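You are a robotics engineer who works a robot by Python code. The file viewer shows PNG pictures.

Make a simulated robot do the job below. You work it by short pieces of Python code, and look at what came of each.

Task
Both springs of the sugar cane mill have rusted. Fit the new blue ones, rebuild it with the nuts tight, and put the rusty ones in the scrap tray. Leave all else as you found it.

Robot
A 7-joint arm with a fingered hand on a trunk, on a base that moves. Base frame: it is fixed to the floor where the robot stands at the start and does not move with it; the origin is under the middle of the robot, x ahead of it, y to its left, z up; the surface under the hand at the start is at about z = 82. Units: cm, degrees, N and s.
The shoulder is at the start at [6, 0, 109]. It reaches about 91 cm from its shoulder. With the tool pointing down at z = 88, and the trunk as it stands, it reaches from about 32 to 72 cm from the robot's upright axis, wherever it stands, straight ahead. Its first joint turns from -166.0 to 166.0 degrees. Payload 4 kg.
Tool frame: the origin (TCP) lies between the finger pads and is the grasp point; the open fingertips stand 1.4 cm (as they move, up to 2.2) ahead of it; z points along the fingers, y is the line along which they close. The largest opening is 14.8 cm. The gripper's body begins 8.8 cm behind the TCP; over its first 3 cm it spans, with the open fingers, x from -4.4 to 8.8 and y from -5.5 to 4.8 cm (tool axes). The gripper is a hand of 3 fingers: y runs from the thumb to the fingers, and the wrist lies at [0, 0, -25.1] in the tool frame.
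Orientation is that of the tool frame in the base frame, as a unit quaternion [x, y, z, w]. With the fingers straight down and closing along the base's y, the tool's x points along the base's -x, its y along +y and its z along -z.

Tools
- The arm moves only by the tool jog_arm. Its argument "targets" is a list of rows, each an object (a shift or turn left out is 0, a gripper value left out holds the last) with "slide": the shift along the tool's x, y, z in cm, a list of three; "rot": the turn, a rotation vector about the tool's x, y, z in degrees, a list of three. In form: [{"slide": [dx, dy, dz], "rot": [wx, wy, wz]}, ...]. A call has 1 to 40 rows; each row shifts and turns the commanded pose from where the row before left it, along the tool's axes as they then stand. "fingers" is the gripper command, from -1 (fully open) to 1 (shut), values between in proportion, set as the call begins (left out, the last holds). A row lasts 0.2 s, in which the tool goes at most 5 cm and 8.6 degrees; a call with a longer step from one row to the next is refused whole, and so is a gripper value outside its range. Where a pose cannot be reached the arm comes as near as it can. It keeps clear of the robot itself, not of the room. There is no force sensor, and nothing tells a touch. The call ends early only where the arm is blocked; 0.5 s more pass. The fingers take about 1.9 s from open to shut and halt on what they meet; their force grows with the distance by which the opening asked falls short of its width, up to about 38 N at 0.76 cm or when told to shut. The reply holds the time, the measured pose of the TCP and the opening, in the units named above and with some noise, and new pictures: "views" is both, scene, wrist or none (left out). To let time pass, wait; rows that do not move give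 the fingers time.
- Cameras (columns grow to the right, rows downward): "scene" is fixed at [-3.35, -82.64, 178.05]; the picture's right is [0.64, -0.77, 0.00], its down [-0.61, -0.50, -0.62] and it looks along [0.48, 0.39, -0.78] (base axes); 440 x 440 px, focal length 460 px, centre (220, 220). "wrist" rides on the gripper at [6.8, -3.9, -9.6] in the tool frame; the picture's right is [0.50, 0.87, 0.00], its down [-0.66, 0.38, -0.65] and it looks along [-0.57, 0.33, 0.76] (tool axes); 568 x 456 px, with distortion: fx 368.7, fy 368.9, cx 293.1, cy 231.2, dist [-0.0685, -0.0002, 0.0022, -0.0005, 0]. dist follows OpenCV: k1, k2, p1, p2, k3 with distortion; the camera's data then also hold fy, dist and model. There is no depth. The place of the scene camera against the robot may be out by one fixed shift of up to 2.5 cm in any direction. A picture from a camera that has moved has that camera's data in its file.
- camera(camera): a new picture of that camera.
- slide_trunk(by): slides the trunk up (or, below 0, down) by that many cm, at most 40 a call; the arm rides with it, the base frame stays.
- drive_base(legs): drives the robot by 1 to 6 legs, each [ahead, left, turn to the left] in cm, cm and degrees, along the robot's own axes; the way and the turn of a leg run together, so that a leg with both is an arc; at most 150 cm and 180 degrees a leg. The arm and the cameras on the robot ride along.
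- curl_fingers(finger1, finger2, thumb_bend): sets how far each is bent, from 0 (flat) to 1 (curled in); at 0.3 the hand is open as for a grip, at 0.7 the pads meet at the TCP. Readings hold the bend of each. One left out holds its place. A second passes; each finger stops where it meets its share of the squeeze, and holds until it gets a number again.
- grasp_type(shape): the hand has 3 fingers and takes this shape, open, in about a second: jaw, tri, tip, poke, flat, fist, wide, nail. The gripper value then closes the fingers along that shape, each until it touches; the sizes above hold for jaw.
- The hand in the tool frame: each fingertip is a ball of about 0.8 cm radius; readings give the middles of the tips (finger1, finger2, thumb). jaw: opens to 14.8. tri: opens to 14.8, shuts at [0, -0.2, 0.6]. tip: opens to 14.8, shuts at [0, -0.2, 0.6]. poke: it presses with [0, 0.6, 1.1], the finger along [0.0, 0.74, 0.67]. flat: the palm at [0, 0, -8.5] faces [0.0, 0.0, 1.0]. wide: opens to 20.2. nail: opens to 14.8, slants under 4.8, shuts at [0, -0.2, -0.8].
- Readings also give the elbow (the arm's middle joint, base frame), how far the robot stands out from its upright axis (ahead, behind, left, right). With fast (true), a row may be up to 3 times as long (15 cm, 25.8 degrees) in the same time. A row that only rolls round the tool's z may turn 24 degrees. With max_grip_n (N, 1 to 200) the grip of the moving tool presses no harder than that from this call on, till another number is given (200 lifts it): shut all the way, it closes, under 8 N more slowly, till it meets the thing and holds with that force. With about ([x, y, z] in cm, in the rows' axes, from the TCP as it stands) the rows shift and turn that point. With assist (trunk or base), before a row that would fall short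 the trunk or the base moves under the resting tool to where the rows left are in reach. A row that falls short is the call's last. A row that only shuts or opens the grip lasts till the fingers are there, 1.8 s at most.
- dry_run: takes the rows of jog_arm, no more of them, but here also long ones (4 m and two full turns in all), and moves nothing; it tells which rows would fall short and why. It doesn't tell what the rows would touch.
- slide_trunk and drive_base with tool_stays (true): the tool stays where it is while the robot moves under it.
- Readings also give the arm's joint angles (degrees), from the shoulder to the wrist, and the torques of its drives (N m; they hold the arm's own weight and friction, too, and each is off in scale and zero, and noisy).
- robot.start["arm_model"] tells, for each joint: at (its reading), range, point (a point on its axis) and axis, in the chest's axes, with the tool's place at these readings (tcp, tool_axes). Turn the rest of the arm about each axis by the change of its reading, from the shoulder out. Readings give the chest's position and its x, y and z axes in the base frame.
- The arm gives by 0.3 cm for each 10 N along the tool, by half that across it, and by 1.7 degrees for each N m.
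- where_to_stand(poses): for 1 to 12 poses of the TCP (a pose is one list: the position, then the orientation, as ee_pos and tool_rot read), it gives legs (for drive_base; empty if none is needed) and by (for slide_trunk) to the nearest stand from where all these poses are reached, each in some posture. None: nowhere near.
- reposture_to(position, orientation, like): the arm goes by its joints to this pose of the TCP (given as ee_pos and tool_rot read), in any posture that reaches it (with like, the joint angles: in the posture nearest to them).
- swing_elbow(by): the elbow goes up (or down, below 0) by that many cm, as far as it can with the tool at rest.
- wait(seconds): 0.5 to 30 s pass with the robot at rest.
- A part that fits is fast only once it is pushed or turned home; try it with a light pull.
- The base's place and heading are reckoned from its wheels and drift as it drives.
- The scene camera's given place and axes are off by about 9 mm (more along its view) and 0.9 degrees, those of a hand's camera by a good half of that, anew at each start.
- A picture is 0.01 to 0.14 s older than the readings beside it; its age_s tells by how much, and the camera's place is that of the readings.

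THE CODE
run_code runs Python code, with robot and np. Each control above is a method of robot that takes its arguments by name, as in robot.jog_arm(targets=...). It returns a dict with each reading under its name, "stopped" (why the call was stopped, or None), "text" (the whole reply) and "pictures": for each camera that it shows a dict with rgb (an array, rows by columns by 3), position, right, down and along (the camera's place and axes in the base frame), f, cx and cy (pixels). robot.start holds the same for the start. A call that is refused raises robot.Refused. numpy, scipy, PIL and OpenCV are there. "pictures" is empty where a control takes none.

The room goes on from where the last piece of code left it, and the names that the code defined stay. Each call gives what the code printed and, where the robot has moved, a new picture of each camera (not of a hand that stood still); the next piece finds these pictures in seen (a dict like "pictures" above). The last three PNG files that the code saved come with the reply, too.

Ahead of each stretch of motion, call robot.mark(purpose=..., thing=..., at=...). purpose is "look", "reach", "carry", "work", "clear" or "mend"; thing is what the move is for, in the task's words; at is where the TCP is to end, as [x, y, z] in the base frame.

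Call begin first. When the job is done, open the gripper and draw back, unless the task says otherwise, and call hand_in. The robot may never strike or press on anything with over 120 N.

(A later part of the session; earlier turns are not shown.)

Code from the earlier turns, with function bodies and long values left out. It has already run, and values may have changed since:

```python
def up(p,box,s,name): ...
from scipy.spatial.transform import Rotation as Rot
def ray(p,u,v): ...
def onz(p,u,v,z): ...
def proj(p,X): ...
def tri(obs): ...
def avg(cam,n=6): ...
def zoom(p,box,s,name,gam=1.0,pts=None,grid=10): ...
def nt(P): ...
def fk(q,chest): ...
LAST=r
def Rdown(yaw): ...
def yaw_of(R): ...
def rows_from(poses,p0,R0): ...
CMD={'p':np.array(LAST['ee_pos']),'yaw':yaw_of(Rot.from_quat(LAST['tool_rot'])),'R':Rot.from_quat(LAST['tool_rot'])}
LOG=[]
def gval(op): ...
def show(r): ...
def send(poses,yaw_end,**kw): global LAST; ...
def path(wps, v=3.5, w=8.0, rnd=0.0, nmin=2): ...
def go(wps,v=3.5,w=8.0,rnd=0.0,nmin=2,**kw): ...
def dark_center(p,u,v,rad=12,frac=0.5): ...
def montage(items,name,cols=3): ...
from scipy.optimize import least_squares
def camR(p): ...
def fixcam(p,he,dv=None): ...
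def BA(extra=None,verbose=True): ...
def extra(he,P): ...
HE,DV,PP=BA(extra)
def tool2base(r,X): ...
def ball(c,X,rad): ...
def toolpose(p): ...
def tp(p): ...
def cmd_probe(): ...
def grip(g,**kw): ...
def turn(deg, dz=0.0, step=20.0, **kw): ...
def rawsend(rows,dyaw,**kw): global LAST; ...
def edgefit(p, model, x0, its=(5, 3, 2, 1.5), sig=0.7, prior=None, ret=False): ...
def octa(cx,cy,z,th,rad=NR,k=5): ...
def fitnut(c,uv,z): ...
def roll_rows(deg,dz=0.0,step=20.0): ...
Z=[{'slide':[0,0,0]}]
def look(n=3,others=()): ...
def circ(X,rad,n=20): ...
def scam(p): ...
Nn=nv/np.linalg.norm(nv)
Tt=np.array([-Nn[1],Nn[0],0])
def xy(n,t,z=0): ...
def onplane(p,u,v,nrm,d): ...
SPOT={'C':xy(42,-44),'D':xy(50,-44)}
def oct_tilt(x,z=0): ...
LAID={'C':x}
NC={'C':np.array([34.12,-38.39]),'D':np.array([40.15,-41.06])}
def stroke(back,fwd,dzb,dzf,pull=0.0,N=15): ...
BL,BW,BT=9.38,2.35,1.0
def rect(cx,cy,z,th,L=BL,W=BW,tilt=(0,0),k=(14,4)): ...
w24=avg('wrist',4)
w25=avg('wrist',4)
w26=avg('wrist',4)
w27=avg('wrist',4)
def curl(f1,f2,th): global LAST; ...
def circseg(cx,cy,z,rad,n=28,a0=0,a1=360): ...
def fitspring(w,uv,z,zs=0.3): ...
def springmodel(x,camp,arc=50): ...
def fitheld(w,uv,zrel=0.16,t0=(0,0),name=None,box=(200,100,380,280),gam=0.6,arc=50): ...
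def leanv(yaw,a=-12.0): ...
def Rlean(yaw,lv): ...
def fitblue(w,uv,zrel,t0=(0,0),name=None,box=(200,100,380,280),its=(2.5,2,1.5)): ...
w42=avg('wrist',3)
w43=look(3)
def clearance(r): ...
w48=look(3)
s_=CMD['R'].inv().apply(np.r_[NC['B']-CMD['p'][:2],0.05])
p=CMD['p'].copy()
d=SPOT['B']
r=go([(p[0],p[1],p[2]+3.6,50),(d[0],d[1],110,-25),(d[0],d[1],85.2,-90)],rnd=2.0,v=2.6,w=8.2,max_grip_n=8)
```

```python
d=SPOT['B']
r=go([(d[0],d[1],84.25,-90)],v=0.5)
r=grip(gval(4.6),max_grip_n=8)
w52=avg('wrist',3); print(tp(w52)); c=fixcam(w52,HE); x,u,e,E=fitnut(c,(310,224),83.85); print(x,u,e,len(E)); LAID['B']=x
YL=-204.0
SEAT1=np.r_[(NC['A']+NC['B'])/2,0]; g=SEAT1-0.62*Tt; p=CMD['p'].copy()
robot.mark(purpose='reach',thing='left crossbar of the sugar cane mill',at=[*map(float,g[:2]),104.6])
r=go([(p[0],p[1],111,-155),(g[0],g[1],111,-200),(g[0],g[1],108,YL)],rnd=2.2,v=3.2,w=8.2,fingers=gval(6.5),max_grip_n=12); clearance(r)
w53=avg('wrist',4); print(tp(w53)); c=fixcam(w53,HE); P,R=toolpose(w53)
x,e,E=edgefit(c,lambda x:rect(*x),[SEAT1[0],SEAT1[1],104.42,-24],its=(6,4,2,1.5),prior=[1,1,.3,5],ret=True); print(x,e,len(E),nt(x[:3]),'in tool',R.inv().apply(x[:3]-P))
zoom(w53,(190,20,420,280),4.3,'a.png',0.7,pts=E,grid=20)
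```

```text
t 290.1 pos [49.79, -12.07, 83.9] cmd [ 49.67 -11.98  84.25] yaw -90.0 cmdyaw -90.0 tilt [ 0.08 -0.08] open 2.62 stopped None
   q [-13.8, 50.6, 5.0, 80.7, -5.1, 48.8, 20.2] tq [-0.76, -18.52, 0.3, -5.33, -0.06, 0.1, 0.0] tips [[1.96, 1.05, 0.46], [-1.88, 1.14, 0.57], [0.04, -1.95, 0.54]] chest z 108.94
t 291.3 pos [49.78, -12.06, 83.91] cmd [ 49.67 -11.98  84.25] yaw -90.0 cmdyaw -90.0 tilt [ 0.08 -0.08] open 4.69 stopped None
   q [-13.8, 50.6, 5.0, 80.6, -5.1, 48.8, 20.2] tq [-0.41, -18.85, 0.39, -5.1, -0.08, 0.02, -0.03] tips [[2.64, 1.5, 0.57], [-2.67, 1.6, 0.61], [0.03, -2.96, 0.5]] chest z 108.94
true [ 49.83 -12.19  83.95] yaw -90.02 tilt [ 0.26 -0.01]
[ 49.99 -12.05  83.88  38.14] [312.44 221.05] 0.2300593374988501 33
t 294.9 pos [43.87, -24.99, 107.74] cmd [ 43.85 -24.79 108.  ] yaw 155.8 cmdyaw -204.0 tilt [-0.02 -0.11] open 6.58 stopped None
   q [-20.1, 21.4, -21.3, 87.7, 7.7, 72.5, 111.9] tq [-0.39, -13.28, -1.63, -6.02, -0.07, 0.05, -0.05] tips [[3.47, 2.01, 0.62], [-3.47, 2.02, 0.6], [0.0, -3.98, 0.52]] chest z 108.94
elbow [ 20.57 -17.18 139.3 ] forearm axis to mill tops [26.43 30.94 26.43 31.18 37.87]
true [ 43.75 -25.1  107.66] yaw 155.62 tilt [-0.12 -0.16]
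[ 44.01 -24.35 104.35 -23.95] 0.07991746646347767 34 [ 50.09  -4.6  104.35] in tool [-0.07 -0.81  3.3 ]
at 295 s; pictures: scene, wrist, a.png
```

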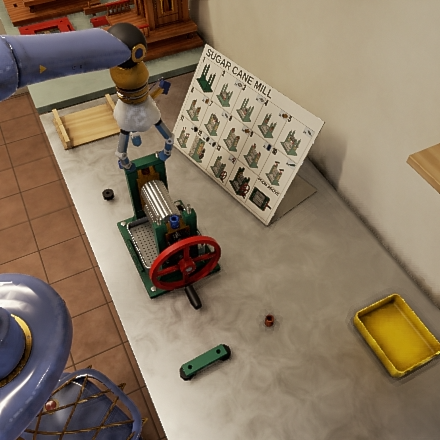

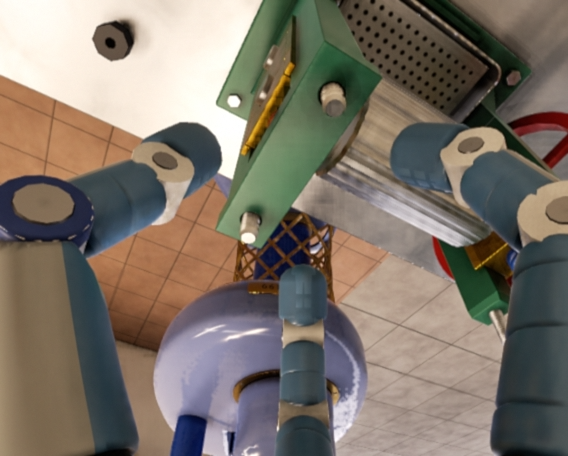

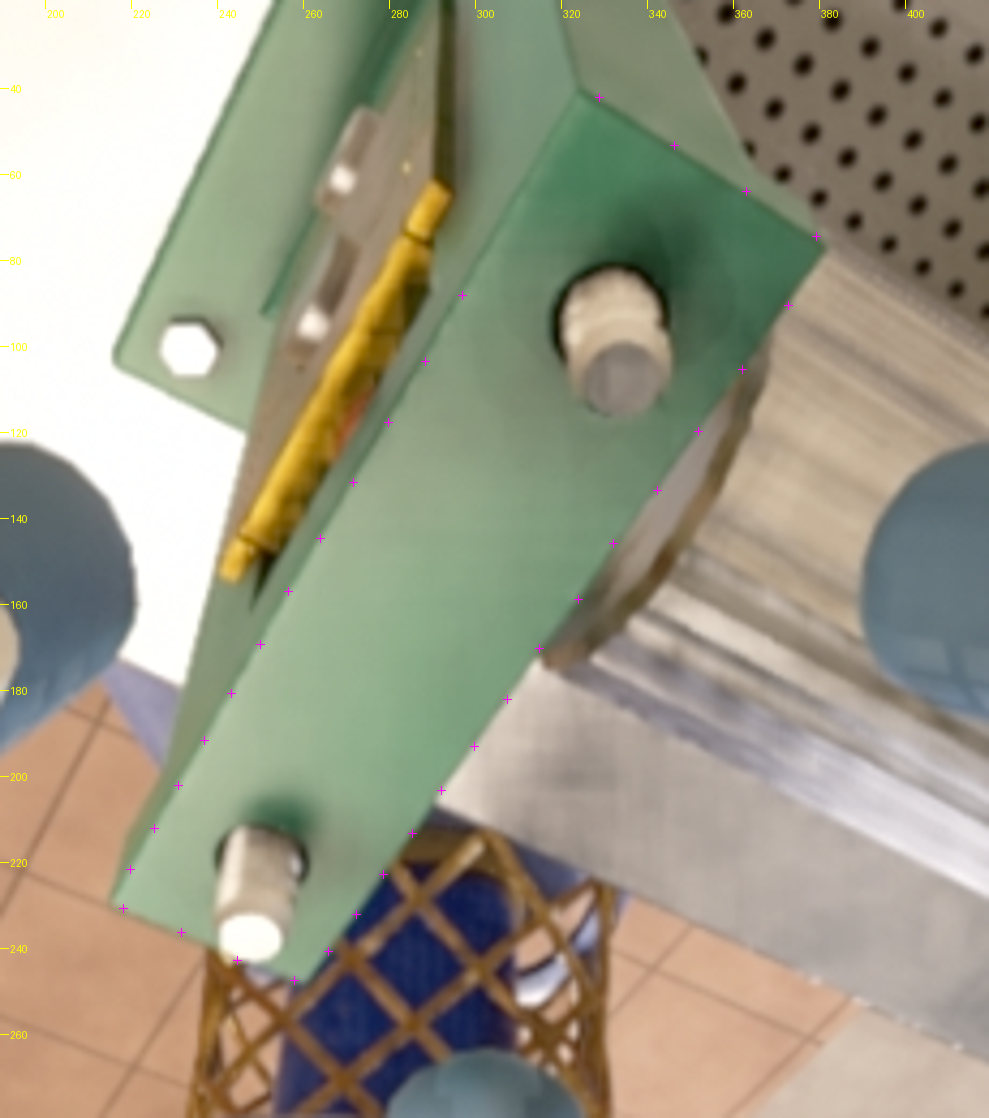

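```python
g=np.r_[CMD['p'][:2],0]+0.08*Tt-0.05*Nn
r=go([(g[0],g[1],104.55,YL)],v=1.5,fingers=gval(6.2))
r=grip(1.0,max_grip_n=11)
w54=avg('wrist',3); print(tp(w54)); GRIP_BAR1=dict(p=CMD['p'].copy(),yaw=CMD['yaw'],r=LOG[-1])
lc1=(LAID['A'][:2]+LAID['B'][:2])/2
robot.mark(purpose='carry',thing='left crossbar of the sugar cane mill',at=[float(lc1[0]),float(lc1[1]),85.0])
r=go([(g[0],g[1],107.7,YL)],v=0.7)
w55=avg('wrist',4); print(tp(w55))
def fitbar(w,y0=-0.73,z0=0.0,name=None,its=(7,4,2,1.5),pr=(1,1,.3,5,6,6)):
    c=fixcam(w,HE); P,R=toolpose(w); X=P+R.apply([0,y0,z0]); th=(yaw_of(R)+90)%180-90
    md=lambda x:rect(x[0],x[1],x[2],x[3],tilt=x[4:6])
    def full(x):
        Rb=Rot.from_euler('z',x[3],degrees=True)*Rot.from_rotvec(np.radians([x[4],x[5],0]))
        H=np.r_[circseg(-3.29,0,0,0.47,16),circseg(3.29,0,0,0.47,16)]
        return np.r_[md(x),Rb.apply(H.reshape(-1,3)).reshape(-1,2,3)+x[:3]]
    x,e,E=edgefit(c,full,[*X,th,0,0],its=its,prior=pr,ret=True)
    print('bar',x,'nt',nt(x[:3]),'in tool',R.inv().apply(x[:3]-P),'yaw rel %.2f'%(x[3]-th),'err %.2f n %d'%(e,len(E)))
    if name: zoom(w,(180,40,430,320),4,name,0.7,pts=proj(c,full(x).mean(1)),grid=20)
    return x
for w_ in (w24,w25,w26,w27,w54): fitbar(w_)
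x=fitbar(w55,name='a.png')
```

```text
t 296.1 pos [43.95, -24.72, 104.25] cmd [ 43.84 -24.7  104.55] yaw 155.9 cmdyaw -204.0 tilt [-0.14 -0.09] open 6.24 stopped None
   q [-19.9, 23.1, -20.8, 91.5, 8.7, 67.2, 111.2] tq [-0.43, -14.39, -1.34, -5.79, -0.06, -0.11, 0.0] tips [[3.32, 1.89, 0.55], [-3.26, 1.96, 0.57], [0.11, -3.87, 0.53]] chest z 108.94
t 298.0 pos [43.96, -24.76, 104.22] cmd [ 43.84 -24.7  104.55] yaw 155.6 cmdyaw -204.0 tilt [-0.11  0.02] open 3.12 stopped None
   q [-19.9, 23.1, -20.8, 91.6, 8.7, 67.1, 111.2] tq [-0.81, -13.44, -0.73, -5.88, 0.11, 0.0, -0.02] tips [[1.62, 1.17, 0.59], [-2.17, 1.19, 0.49], [-0.03, -2.46, 0.58]] chest z 108.94
true [ 43.82 -24.91 104.19] yaw 155.68 tilt [-0.13 -0.04]
t 299.5 pos [43.91, -24.8, 107.39] cmd [ 43.84 -24.7  107.7 ] yaw 155.9 cmdyaw -204.0 tilt [0.02 0.11] open 2.85 stopped None
   q [-20.1, 21.7, -21.1, 87.8, 8.0, 72.1, 111.9] tq [0.12, -14.2, -1.47, -6.5, -0.06, 0.04, -0.04] tips [[1.01, 0.98, 0.42], [-1.29, 0.94, 0.36], [-0.03, -2.64, 0.64]] chest z 108.94
true [ 43.92 -24.87 107.25] yaw 155.82 tilt [-0.01  0.02]
bar [ 37.21 -39.92 104.45 -24.87  -1.45  -1.29] nt [ 50.12 -21.59 104.45] in tool [ 0.1  -0.87 -0.04] yaw rel -0.77 err 0.31 n 49
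bar [ 36.87 -40.04 107.34 -23.94   4.88   0.05] nt [ 49.86 -21.84 107.34] in tool [ 0.14 -0.88  0.05] yaw rel 0.10 err 0.29 n 65
bar [ 23.83 -58.88  86.13 -20.93   3.75   0.13] nt [ 45.49 -44.33  86.13] in tool [ 0.15 -0.91  0.02] yaw rel 0.20 err 0.42 n 62
bar [ 23.81 -58.79  84.83 -20.8   -0.36   0.43] nt [ 45.44 -44.26  84.83] in tool [ 0.17 -0.74 -0.1 ] yaw rel 0.32 err 0.19 n 65
bar [ 44.07 -24.17 104.46 -23.35   0.73  -1.35] nt [ 50.07  -4.41 104.46] in tool [-0.07 -0.78 -0.28] yaw rel 0.97 err 0.24 n 55
bar [ 44.51 -23.97 107.72 -24.51   1.83  -1.98] nt [ 50.39  -4.05 107.72] in tool [ 0.17 -1.07 -0.47] yaw rel -0.33 err 0.23 n 48
at 300 s; pictures: scene, wrist, a.png
```

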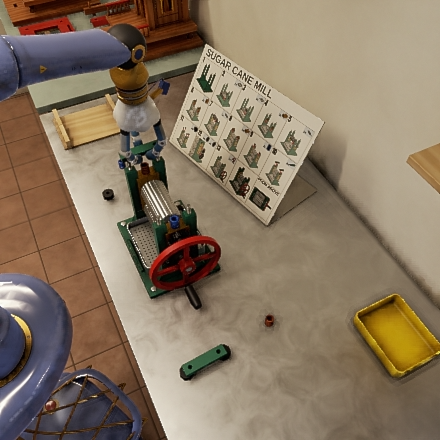

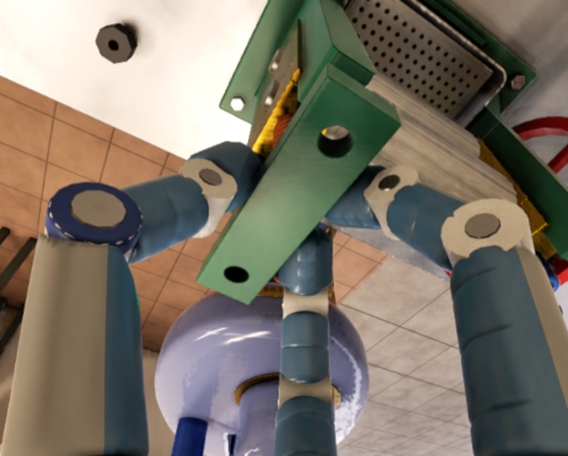

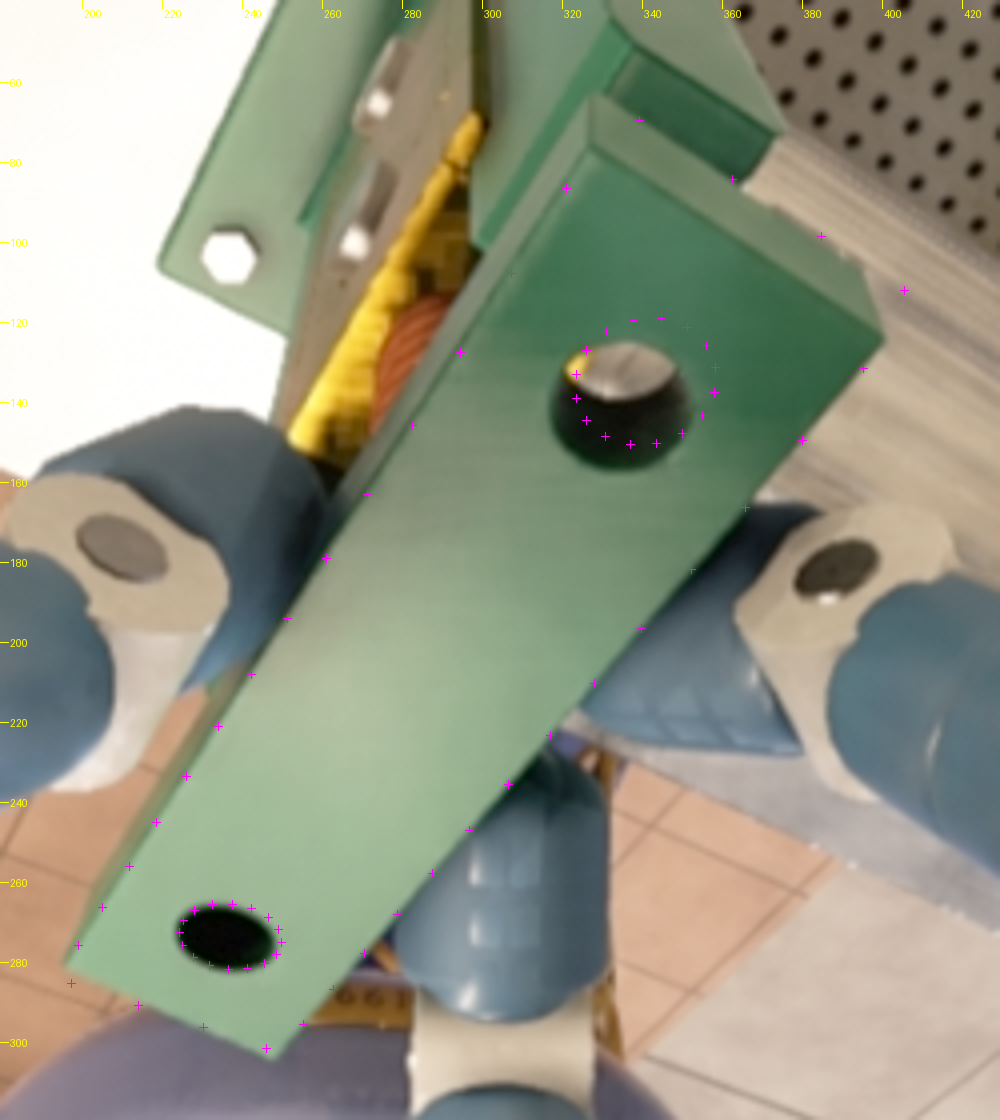

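```python
def pnpbar(w,corners,holes,name=None,refine=True):
    # corners: near(+x) thumb side, near finger side, far finger side, far thumb side ; holes: near, far
    c=fixcam(w,HE); P,R=toolpose(w)
    M=np.array([[BL/2,-BW/2,0],[BL/2,BW/2,0],[-BL/2,BW/2,0],[-BL/2,-BW/2,0],[3.29,0,0],[-3.29,0,0]])
    U=list(corners)+list(holes); ok=[i for i,u in enumerate(U) if u is not None]; U=np.array([U[i] for i in ok],float)
    pose=lambda x:(R*Rot.from_rotvec(np.radians(x[3:])),P+R.apply(x[:3]))
    def f(x):
        Rb,Pb=pose(x); return np.r_[(proj(c,Rb.apply(M[ok])+Pb)-U).ravel(),x[3:]/10]
    x=least_squares(f,[0,-.8,0,0,0,0]).x
    Sg=np.r_[rect(0,0,0,0),circseg(-3.29,0,0,0.475,16),circseg(3.29,0,0,0.475,16)]
    def md(x):
        Rb,Pb=pose(x); return Rb.apply(Sg.reshape(-1,3)).reshape(-1,2,3)+Pb
    print(' pnp in tool',x,'res',np.abs(f(x)[:-3]).max().round(2))
    if refine:
        x,e,E=edgefit(c,md,x,its=(1.5,1.5),prior=[.5,.5,.5,5,5,5],ret=True); print(' refined   ',x,'err %.2f n %d'%(e,len(E)))
    Rb,Pb=pose(x); H=Rb.apply([[3.29,0,BT],[-3.29,0,BT]])+Pb
    print(' centre',Pb,nt(Pb),'hole mouths (underside)',nt(H[0]),nt(H[1]),'normal tilt',np.degrees(nt(Rb.apply([0,0,1]))[:2]))
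    if name: zoom(w,(180,40,430,320),4,name,0.7,pts=proj(c,md(x).mean(1)),grid=20)
    return x,H,Pb
x,H,Pb=pnpbar(w55,[(326.7,75),(400.5,124),(248,304),(195.3,280)],[(334.7,140.5),(235.8,273.7)])
dv=LAID['B'][:2]-LAID['A'][:2]; ya=float(np.degrees(np.arctan2(dv[1],dv[0])))-180
d=lc1-Rdown(ya).apply([x[0],x[1],0])[:2]+np.array([-0.08,0.1]); print(ya,d)
r=go([(g[0],g[1],110,YL),(d[0],d[1],109.5,ya),(d[0],d[1],86.2,ya)],rnd=2.0,v=2.4); clearance(r)
w56=avg('wrist',3); print(tp(w56))
```

```text
pnp in tool [-0.19 -1.   -0.12 -5.23  2.07  0.34] res 0.58
 refined    [-0.14 -1.01 -0.25 -3.68  2.6  -0.01] err 0.29 n 67
 centre [ 44.2  -23.89 107.5 ] [ 50.08  -4.11 107.5 ] hole mouths (underside) [ 53.41  -4.19 106.65] [ 46.83  -4.15 106.35] normal tilt [ 2.55 -3.69]
-204.09623317479955 [ 45.8  -11.22]
t 303.6 pos [46.0, -11.24, 86.0] cmd [ 45.8  -11.22  86.2 ] yaw 155.9 cmdyaw -204.1 tilt [-0.11  0.02] open 2.73 stopped None
   q [-28.9, 44.6, -14.3, 89.9, 13.7, 47.3, 123.2] tq [-0.03, -18.32, -1.72, -5.57, -0.03, -0.1, -0.04] tips [[0.8, 0.78, 0.21], [-1.1, 0.78, 0.3], [-0.03, -2.63, 0.7]] chest z 108.94
elbow [ 25.04  -6.96 130.75] forearm axis to mill tops [13.31 28.14 15.27 30.24 35.98]
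true [ 45.99 -11.42  85.85] yaw 155.77 tilt [-0.2  -0.04]
at 304 s; pictures: scene, wrist
```

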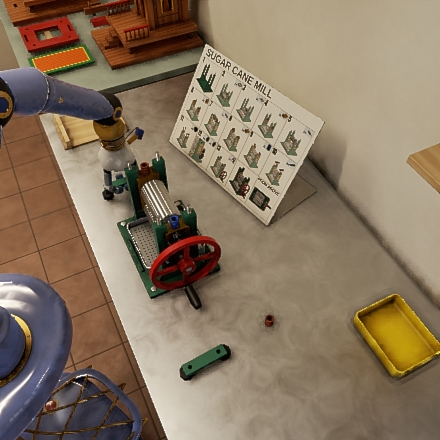

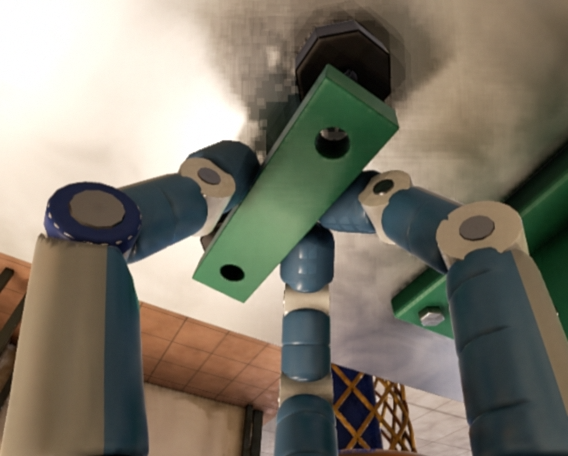

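```python
r=go([(d[0],d[1],84.92,ya)],v=0.6)
r=grip(gval(6.2),max_grip_n=10)
w57=avg('wrist',4); print(tp(w57)); LAID['bar1']=dict(p=CMD['p'].copy(),yaw=CMD['yaw'])
LAID['bar1']['x']=fitbar(w57,y0=-1.0,z0=-0.2,name='b.png')
LV1=leanv(YL); RL1=Rlean(YL,LV1)
g=SEAT1-1.65*Tt; p=CMD['p'].copy()
robot.mark(purpose='reach',thing='left rusty spring',at=[*map(float,g[:2]),103.1])
r=go([(p[0],p[1],110,YL),(g[0],g[1],110.5,YL,*LV1),(g[0],g[1],108.3,YL,*LV1)],rnd=2.2,v=3.2,max_grip_n=14)
r=curl(0.685,0.685,0.53)
w58=avg('wrist',4); print(tp(w58))
zoom(w58,(200,40,420,260),5,'a.png',0.6,grid=20)
```

```text
t 304.7 pos [45.88, -11.39, 84.79] cmd [ 45.8  -11.22  84.92] yaw 155.9 cmdyaw -204.1 tilt [-0.09  0.14] open 2.73 stopped None
   q [-28.7, 45.7, -14.0, 90.3, 14.1, 45.8, 122.9] tq [0.34, -17.32, -1.52, -4.86, -0.09, -0.13, -0.05] tips [[0.8, 0.78, 0.21], [-1.11, 0.8, 0.21], [-0.03, -2.63, 0.7]] chest z 108.95
t 306.1 pos [45.87, -11.38, 84.75] cmd [ 45.8  -11.22  84.92] yaw 155.9 cmdyaw -204.1 tilt [-0.09  0.14] open 6.15 stopped None
   q [-28.7, 45.9, -14.0, 90.3, 14.1, 45.7, 122.8] tq [0.01, -17.82, -1.73, -4.91, -0.04, -0.02, 0.01] tips [[3.3, 2.05, 0.6], [-3.29, 1.91, 0.6], [0.03, -3.83, 0.61]] chest z 108.94
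true [ 45.84 -11.54  84.7 ] yaw 155.90 tilt [-0.12 -0.01]
bar [ 46.05 -10.55  84.94 -25.79   0.94  -0.33] nt [46.41  8.85 84.94] in tool [-0.21 -0.99 -0.24] yaw rel -1.68 err 0.24 n 65
t 309.6 pos [43.25, -25.74, 108.11] cmd [ 43.44 -25.74 108.3 ] yaw 155.9 cmdyaw -204.0 tilt [ 4.9  10.95] open 6.18 stopped None
   q [-12.5, 16.7, -19.2, 94.3, 18.4, 67.3, 101.3] tq [-0.65, -12.88, -0.9, -6.09, 0.06, -0.06, 0.03] tips [[3.3, 2.05, 0.6], [-3.29, 1.91, 0.6], [0.03, -3.83, 0.61]] chest z 108.99
t 310.8 pos [43.27, -25.72, 108.13] cmd [ 43.44 -25.74 108.3 ] yaw 155.9 cmdyaw -204.0 tilt [ 4.9  10.95] open 3.88 stopped None
   q [-12.5, 16.7, -19.2, 94.2, 18.3, 67.3, 101.4] tq [-0.19, -12.4, -1.08, -6.05, 0.11, -0.03, 0.0] tips [[1.94, 1.14, 0.82], [-1.9, 1.08, 0.77], [0.03, -3.83, 0.61]] chest z 108.99
   bend [0.61, 0.62, 0.53]
true [ 43.44 -25.87 108.06] yaw 155.88 tilt [ 4.84 10.94]
at 311 s; pictures: scene, wrist, b.png, a.png
```

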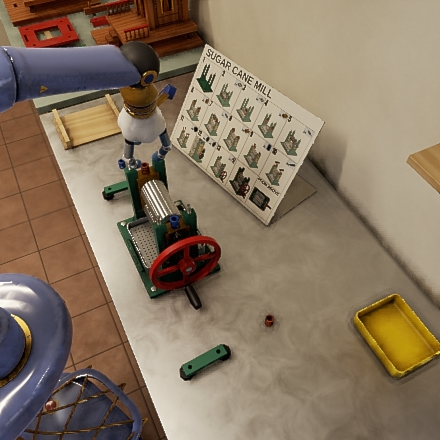

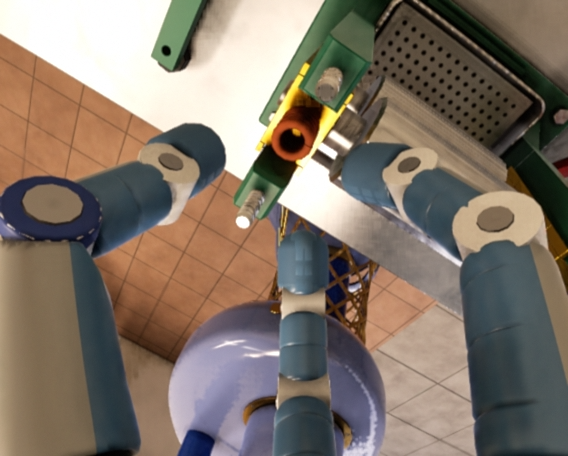

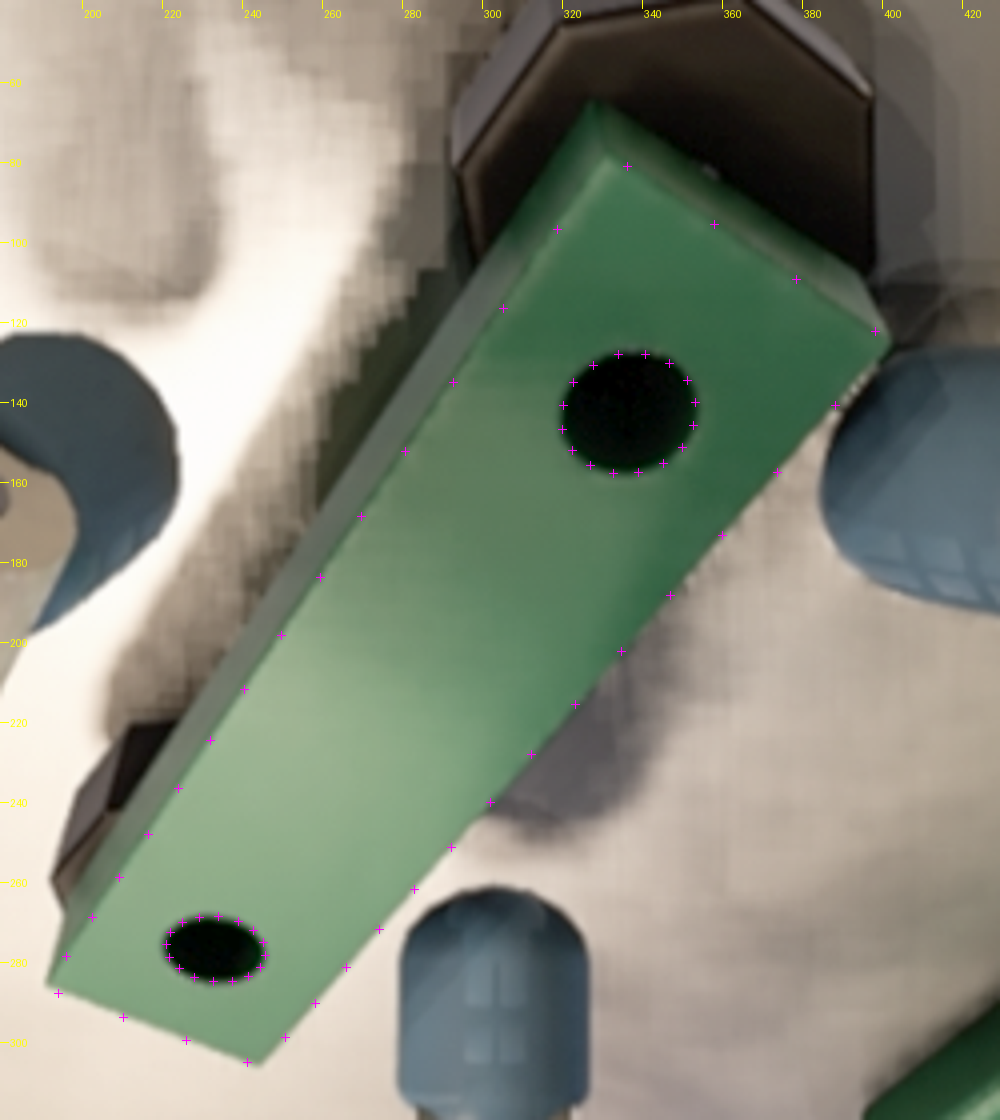

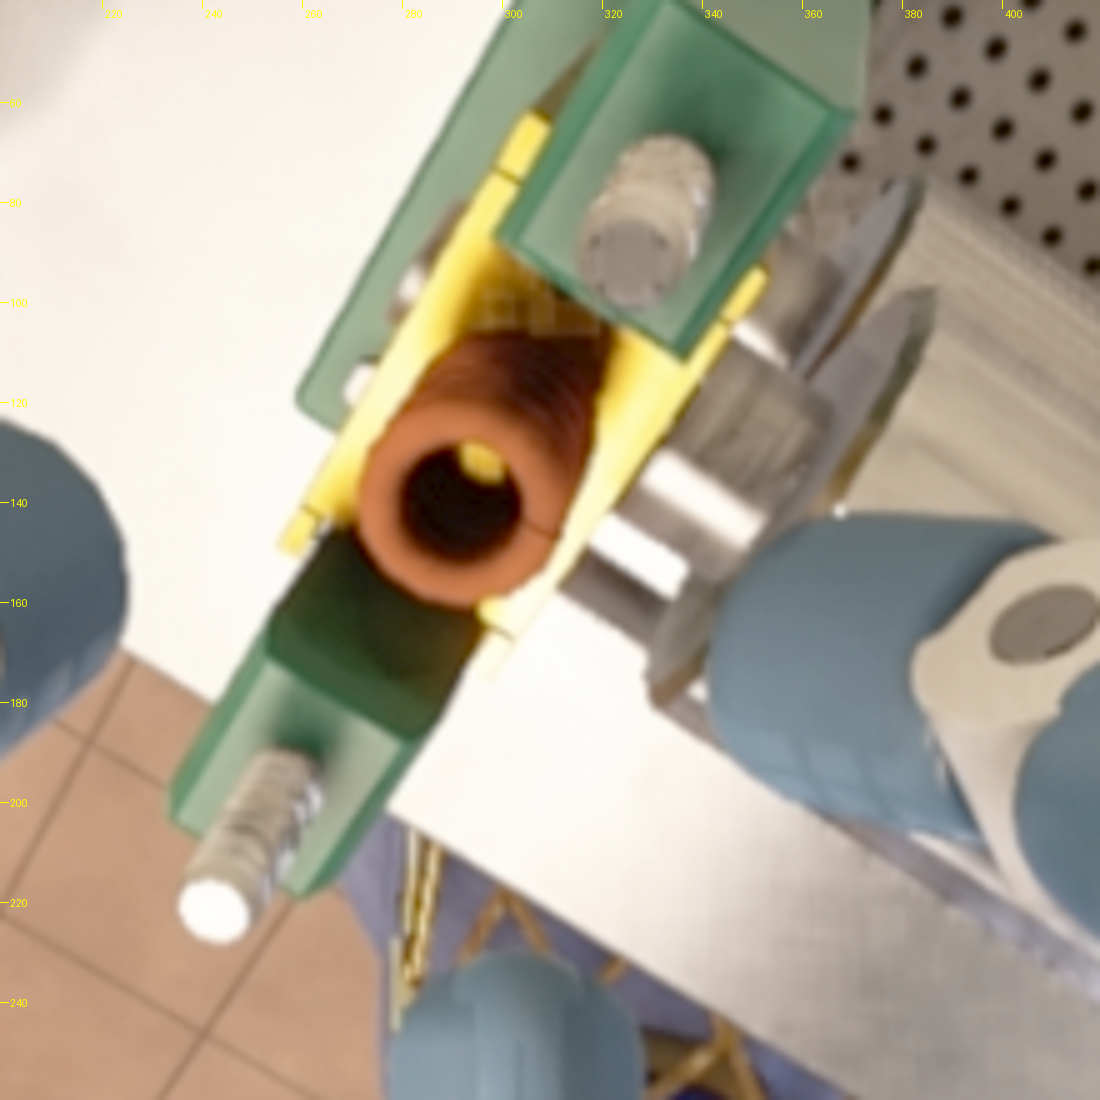

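```python
c=fixcam(w58,HE); P,R=toolpose(w58); P=(P+np.array(LAST['ee_pos']))/2*0+P
x,E=fitspring(w58,(291.7,140.3),103.05,zs=0.01); top=x
print('studs',nt(onz(c,325.5,92,105.6)),nt(onz(c,242.3,221.7,105.6)))
tgt=CMD['p']+top-R.apply([0.0,-1.33,-0.1])-P; print(tgt)
r=go([(*(tgt-0.3*Tt+[0,0,2.2]),YL,*LV1),(*(tgt-0.22*Tt+[0,0,0.3]),YL,*LV1),(*tgt,YL,*LV1)],v=0.7,max_grip_n=10)
w59=avg('wrist',3); print(tp(w59)); fitspring(w59,(271,207),103.05,zs=0.01)
```

```text
spring top [ 44.19 -24.27 103.05] nt [ 50.22  -4.46 103.05] in tool [ 0.04 -0.68  5.27] px [291.29 140.84] err 0.31 n 51
studs [ 53.5   -4.49 105.6 ] [ 46.92  -4.45 105.6 ]
[ 43.67 -25.31 102.91]
t 313.1 pos [43.81, -25.26, 102.55] cmd [ 43.67 -25.31 102.91] yaw 155.9 cmdyaw -204.0 tilt [ 4.9  10.95] open 3.06 stopped None
   q [-12.2, 20.3, -18.2, 99.2, 20.6, 59.2, 98.8] tq [-0.5, -13.38, -1.09, -5.48, 0.11, -0.14, -0.01] tips [[0.97, 0.61, 0.57], [-1.14, 0.56, 0.63], [0.03, -3.83, 0.61]] chest z 108.99
true [ 43.76 -25.35 102.77] yaw 155.89 tilt [ 4.74 10.97]
spring top [ 44.37 -24.22 103.05] nt [ 50.37  -4.34 103.05] in tool [ 0.1  -1.31 -0.01] px [273.43 205.51] err 0.39 n 23
at 313 s; pictures: scene, wrist
```

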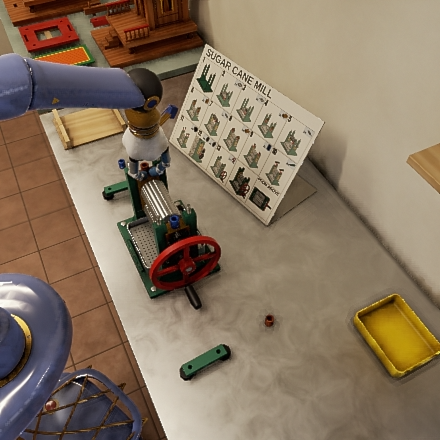

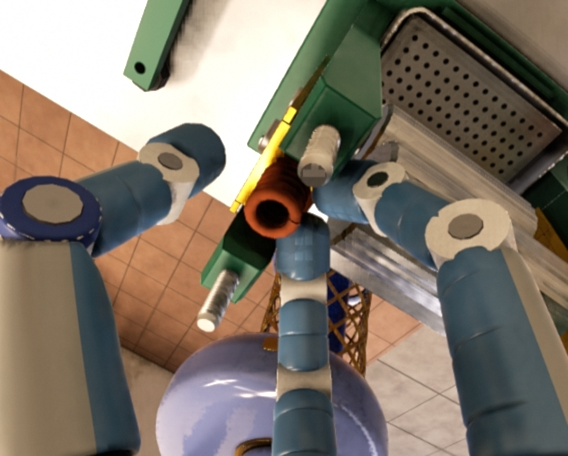

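```python
r=curl(0.71,0.71,0.7)
RS1=xy(41,19); p=CMD['p'].copy()
robot.mark(purpose='carry',thing='left rusty spring',at=[*map(float,RS1[:2]),84.0])
poses,y=path([(p[0],p[1],107.0,YL,*LV1)],v=0.9); r=send([(p+[0,0,0.05],CMD['R'])]+poses,y)
w60=avg('wrist',4); print(tp(w60))
zoom(w60,(200,60,420,280),5,'a.png',0.6,grid=20)
x,bot,ax=fitheld(w60,(271,212),zrel=0.35,name='b.png')
```

```text
t 314.4 pos [43.79, -25.26, 102.57] cmd [ 43.67 -25.31 102.91] yaw 155.9 cmdyaw -204.0 tilt [ 4.9  10.95] open 1.66 stopped None
   q [-12.2, 20.2, -18.2, 99.2, 20.6, 59.2, 98.8] tq [-0.25, -12.69, -1.14, -6.04, 0.13, -0.11, -0.02] tips [[0.68, 0.34, 0.59], [-0.67, 0.32, 0.53], [0.03, -2.6, 1.02]] chest z 108.99
   bend [0.7, 0.7, 0.64]
t 316.2 pos [43.75, -25.35, 106.82] cmd [ 43.67 -25.31 107.  ] yaw 155.9 cmdyaw -204.0 tilt [ 4.9  10.95] open 1.53 stopped None
   q [-12.6, 17.8, -18.8, 94.9, 18.8, 65.5, 101.2] tq [-0.34, -13.19, -1.0, -5.97, 0.12, 0.0, -0.03] tips [[0.73, 0.37, 0.53], [-0.7, 0.47, 0.5], [0.0, -2.43, 1.14]] chest z 108.99
true [ 43.76 -25.39 106.84] yaw 155.90 tilt [ 4.74 10.88]
top [ 44.1  -24.24 106.98] tiltvec [-0.43  1.8 ] top in tool [-0.16 -1.19  0.11] bottom in tool [-0.21 -0.66  2.4 ] axis in tool [-0.02  0.23  0.97] err 0.24 n 51
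at 316 s; pictures: scene, wrist, a.png, b.png
```

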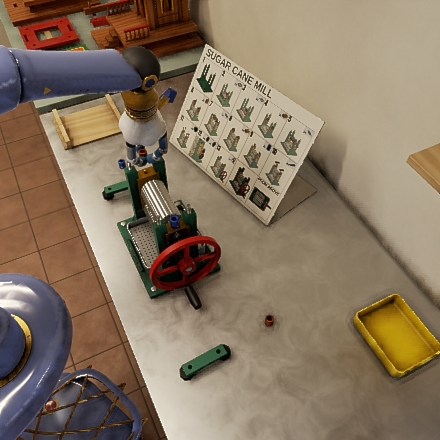

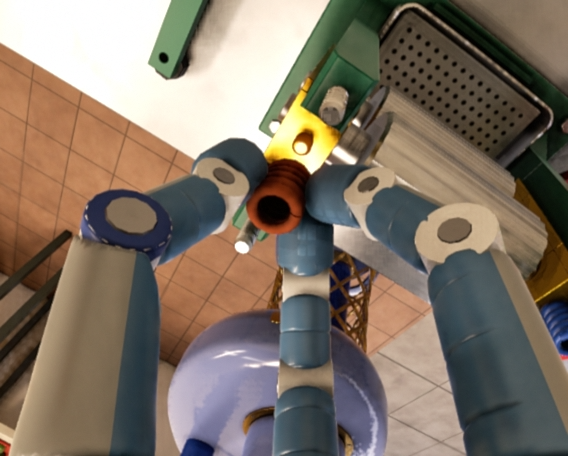

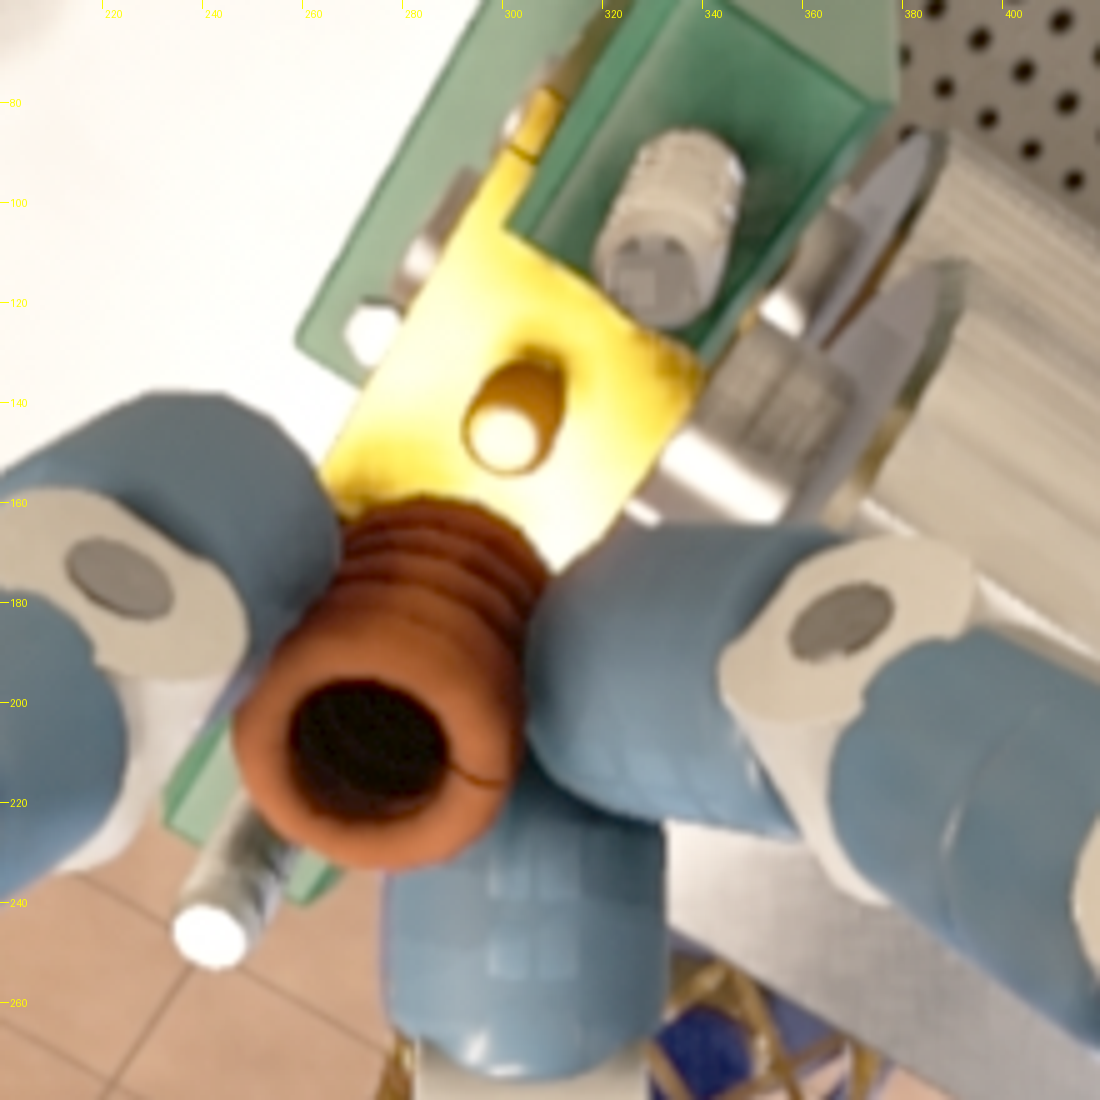

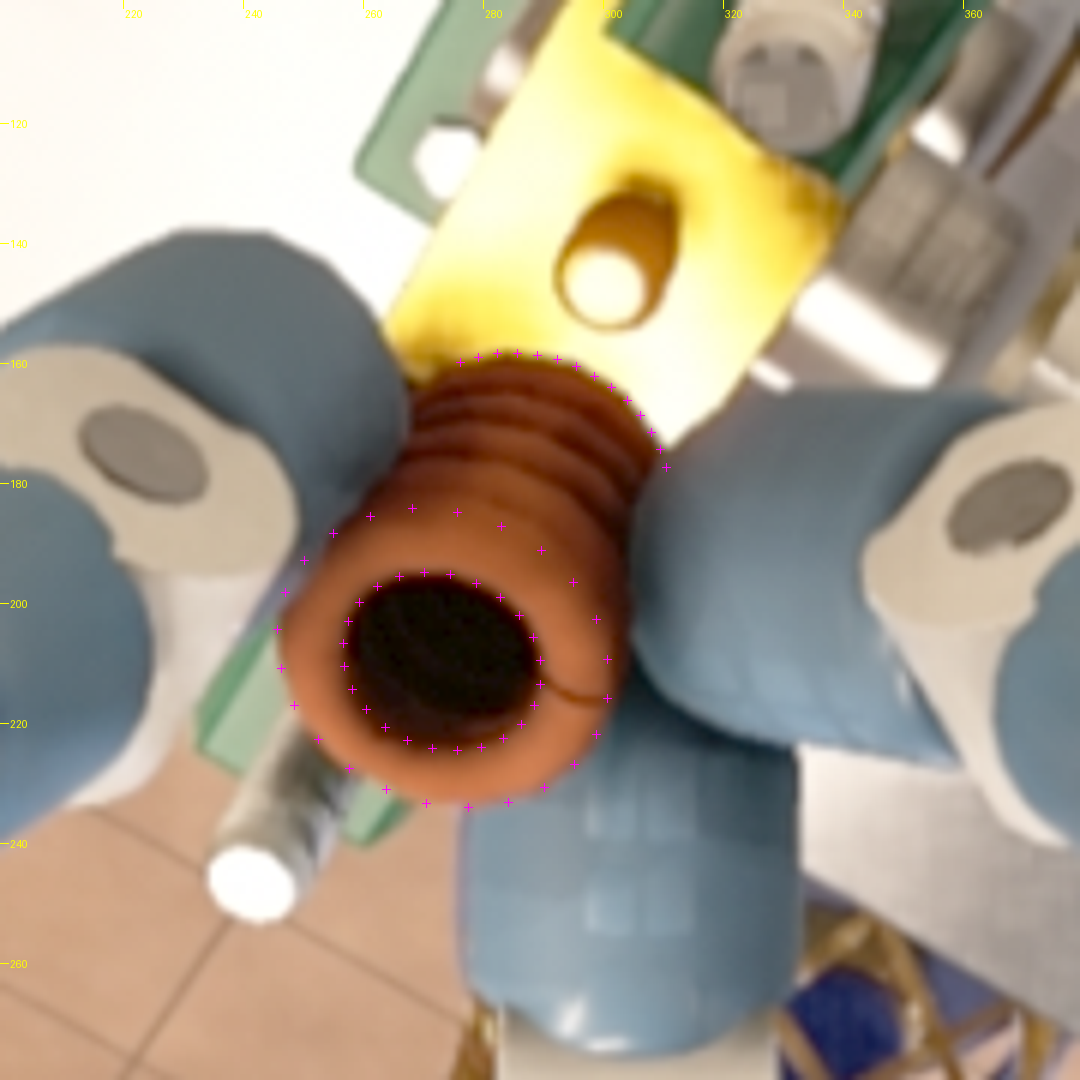

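```python
c=fixcam(w60,HE); print('peg',nt(onz(c,303.5,140.5,100.7)),nt(onz(c,300.5,147.2,101.5)),'studs',nt(onz(c,330.5,115.7,105.6)),nt(onz(c,241.5,246.7,105.6)))
d=RS1-np.r_[RL1.apply([0,-0.8,2.3])[:2],0]; p=CMD['p'].copy()
r=go([(p[0],p[1],110,YL,*LV1),(d[0],d[1],107,YL,*LV1),(d[0],d[1],84.9,YL,*LV1)],rnd=2.5,v=2.8); clearance(r)
w61=avg('wrist',3); print(tp(w61)); x,bot,ax=fitheld(w61,(273,209),zrel=0.35)
```

```text
peg [ 50.18  -4.41 100.7 ] [ 50.16  -4.41 101.5 ] studs [ 53.4   -4.42 105.6 ] [ 46.82  -4.37 105.6 ]
t 320.4 pos [44.69, -0.33, 84.57] cmd [44.67 -0.24 84.9 ] yaw 155.9 cmdyaw -204.0 tilt [ 4.9  10.95] open 1.53 stopped None
   q [-31.8, 45.2, -7.0, 92.1, 21.9, 35.6, 124.0] tq [-0.06, -17.9, -0.74, -5.07, 0.11, -0.22, -0.05] tips [[0.73, 0.37, 0.53], [-0.67, 0.47, 0.51], [0.0, -2.43, 1.14]] chest z 108.99
elbow [ 24.02  -5.46 130.28] forearm axis to mill tops [17.64 31.66 21.29 34.77 39.61]
true [44.66 -0.5  84.55] yaw 156.00 tilt [ 4.7  10.87]
top [45.01  0.65 84.68] tiltvec [-0.7   1.53] top in tool [-0.14 -1.19  0.12] bottom in tool [-0.18 -0.66  2.4 ] axis in tool [-0.02  0.23  0.97] err 0.19 n 53
at 320 s; pictures: scene, wrist
```

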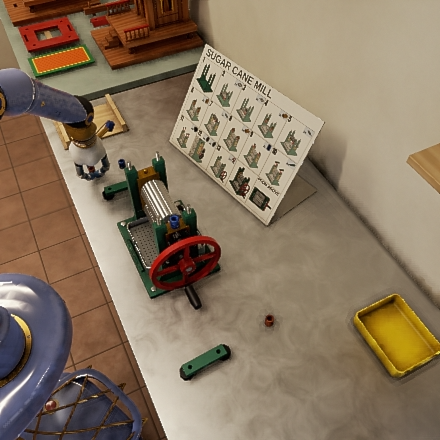

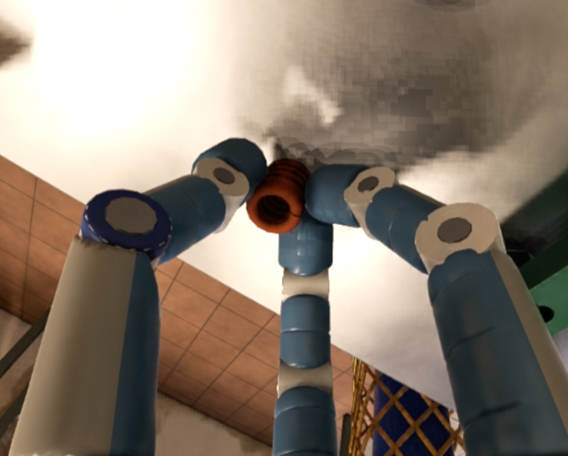

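```python
r=go([(d[0],d[1],84.2,YL,*LV1)],v=0.4)
r=curl(0.685,0.685,0.53)
w62=avg('wrist',3); print(tp(w62)); x,bot,ax=fitheld(w62,(273,209),zrel=0.35); LAID['rusty1']=x
Bs=[onz(fixcam(w_,HE),*uv,84.15) for w_,uv in ((w48,(66,129.5)),(w42,(76.5,114.5)),(w43,(34,62)))]; print([nt(b) for b in Bs])
B1=np.mean(Bs,0); g=B1-1.6*Tt; p=CMD['p'].copy()-0.3*Tt
robot.mark(purpose='reach',thing='second new blue spring',at=[*map(float,g[:2]),84.2])
r=go([(p[0],p[1],89.5,YL,*LV1),(g[0],g[1],89.5,YL,*LV1),(g[0],g[1],87.3,YL,*LV1)],rnd=1.5,v=2.2); clearance(r)
w63=avg('wrist',4); print(tp(w63))
zoom(w63,(200,80,380,260),6,'a.png',0.6,grid=10)
```

```text
t 321.5 pos [44.73, -0.3, 83.88] cmd [44.67 -0.24 84.2 ] yaw 155.9 cmdyaw -204.0 tilt [ 4.9  10.95] open 1.53 stopped None
   q [-31.6, 45.9, -6.8, 91.9, 22.1, 35.0, 123.7] tq [-0.7, -17.87, -0.78, -4.8, 0.04, -0.23, -0.04] tips [[0.73, 0.37, 0.53], [-0.67, 0.47, 0.51], [0.0, -2.43, 1.14]] chest z 108.99
t 322.8 pos [44.73, -0.31, 83.9] cmd [44.67 -0.24 84.2 ] yaw 155.9 cmdyaw -204.0 tilt [ 4.9  10.95] open 3.06 stopped None
   q [-31.6, 45.9, -6.8, 91.9, 22.1, 35.0, 123.7] tq [-0.05, -17.66, -0.64, -4.9, 0.03, -0.17, -0.06] tips [[1.06, 0.62, 0.62], [-1.04, 0.58, 0.57], [-0.04, -3.79, 0.59]] chest z 108.99
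   bend [0.68, 0.68, 0.53]
true [44.75 -0.31 83.89] yaw 155.83 tilt [ 4.71 10.9 ]
top [44.96  0.96 83.96] tiltvec [-0.34  0.08] top in tool [-0.34 -1.23  0.2 ] bottom in tool [-0.33 -0.73  2.49] axis in tool [0.   0.21 0.98] err 0.25 n 57
[array([49.65, 18.23, 84.15]), array([49.47, 18.59, 84.15]), array([49.45, 18.36, 84.15])]
t 325.1 pos [52.22, -4.65, 87.16] cmd [52.1  -4.54 87.3 ] yaw 155.9 cmdyaw -204.0 tilt [ 4.9  10.95] open 3.17 stopped None
   q [-24.7, 50.2, -8.7, 76.6, 21.3, 47.2, 119.7] tq [-0.35, -19.79, -0.94, -5.27, 0.08, -0.2, -0.03] tips [[1.06, 0.62, 0.62], [-1.04, 0.58, 0.57], [-0.04, -4.05, 0.62]] chest z 108.99
elbow [ 27.62  -6.23 127.7 ] forearm axis to mill tops [15.06 28.71 16.95 31.11 36.71]
true [52.12 -4.79 87.1 ] yaw 155.97 tilt [ 4.66 10.92]
at 325 s; pictures: scene, wrist, a.png
```

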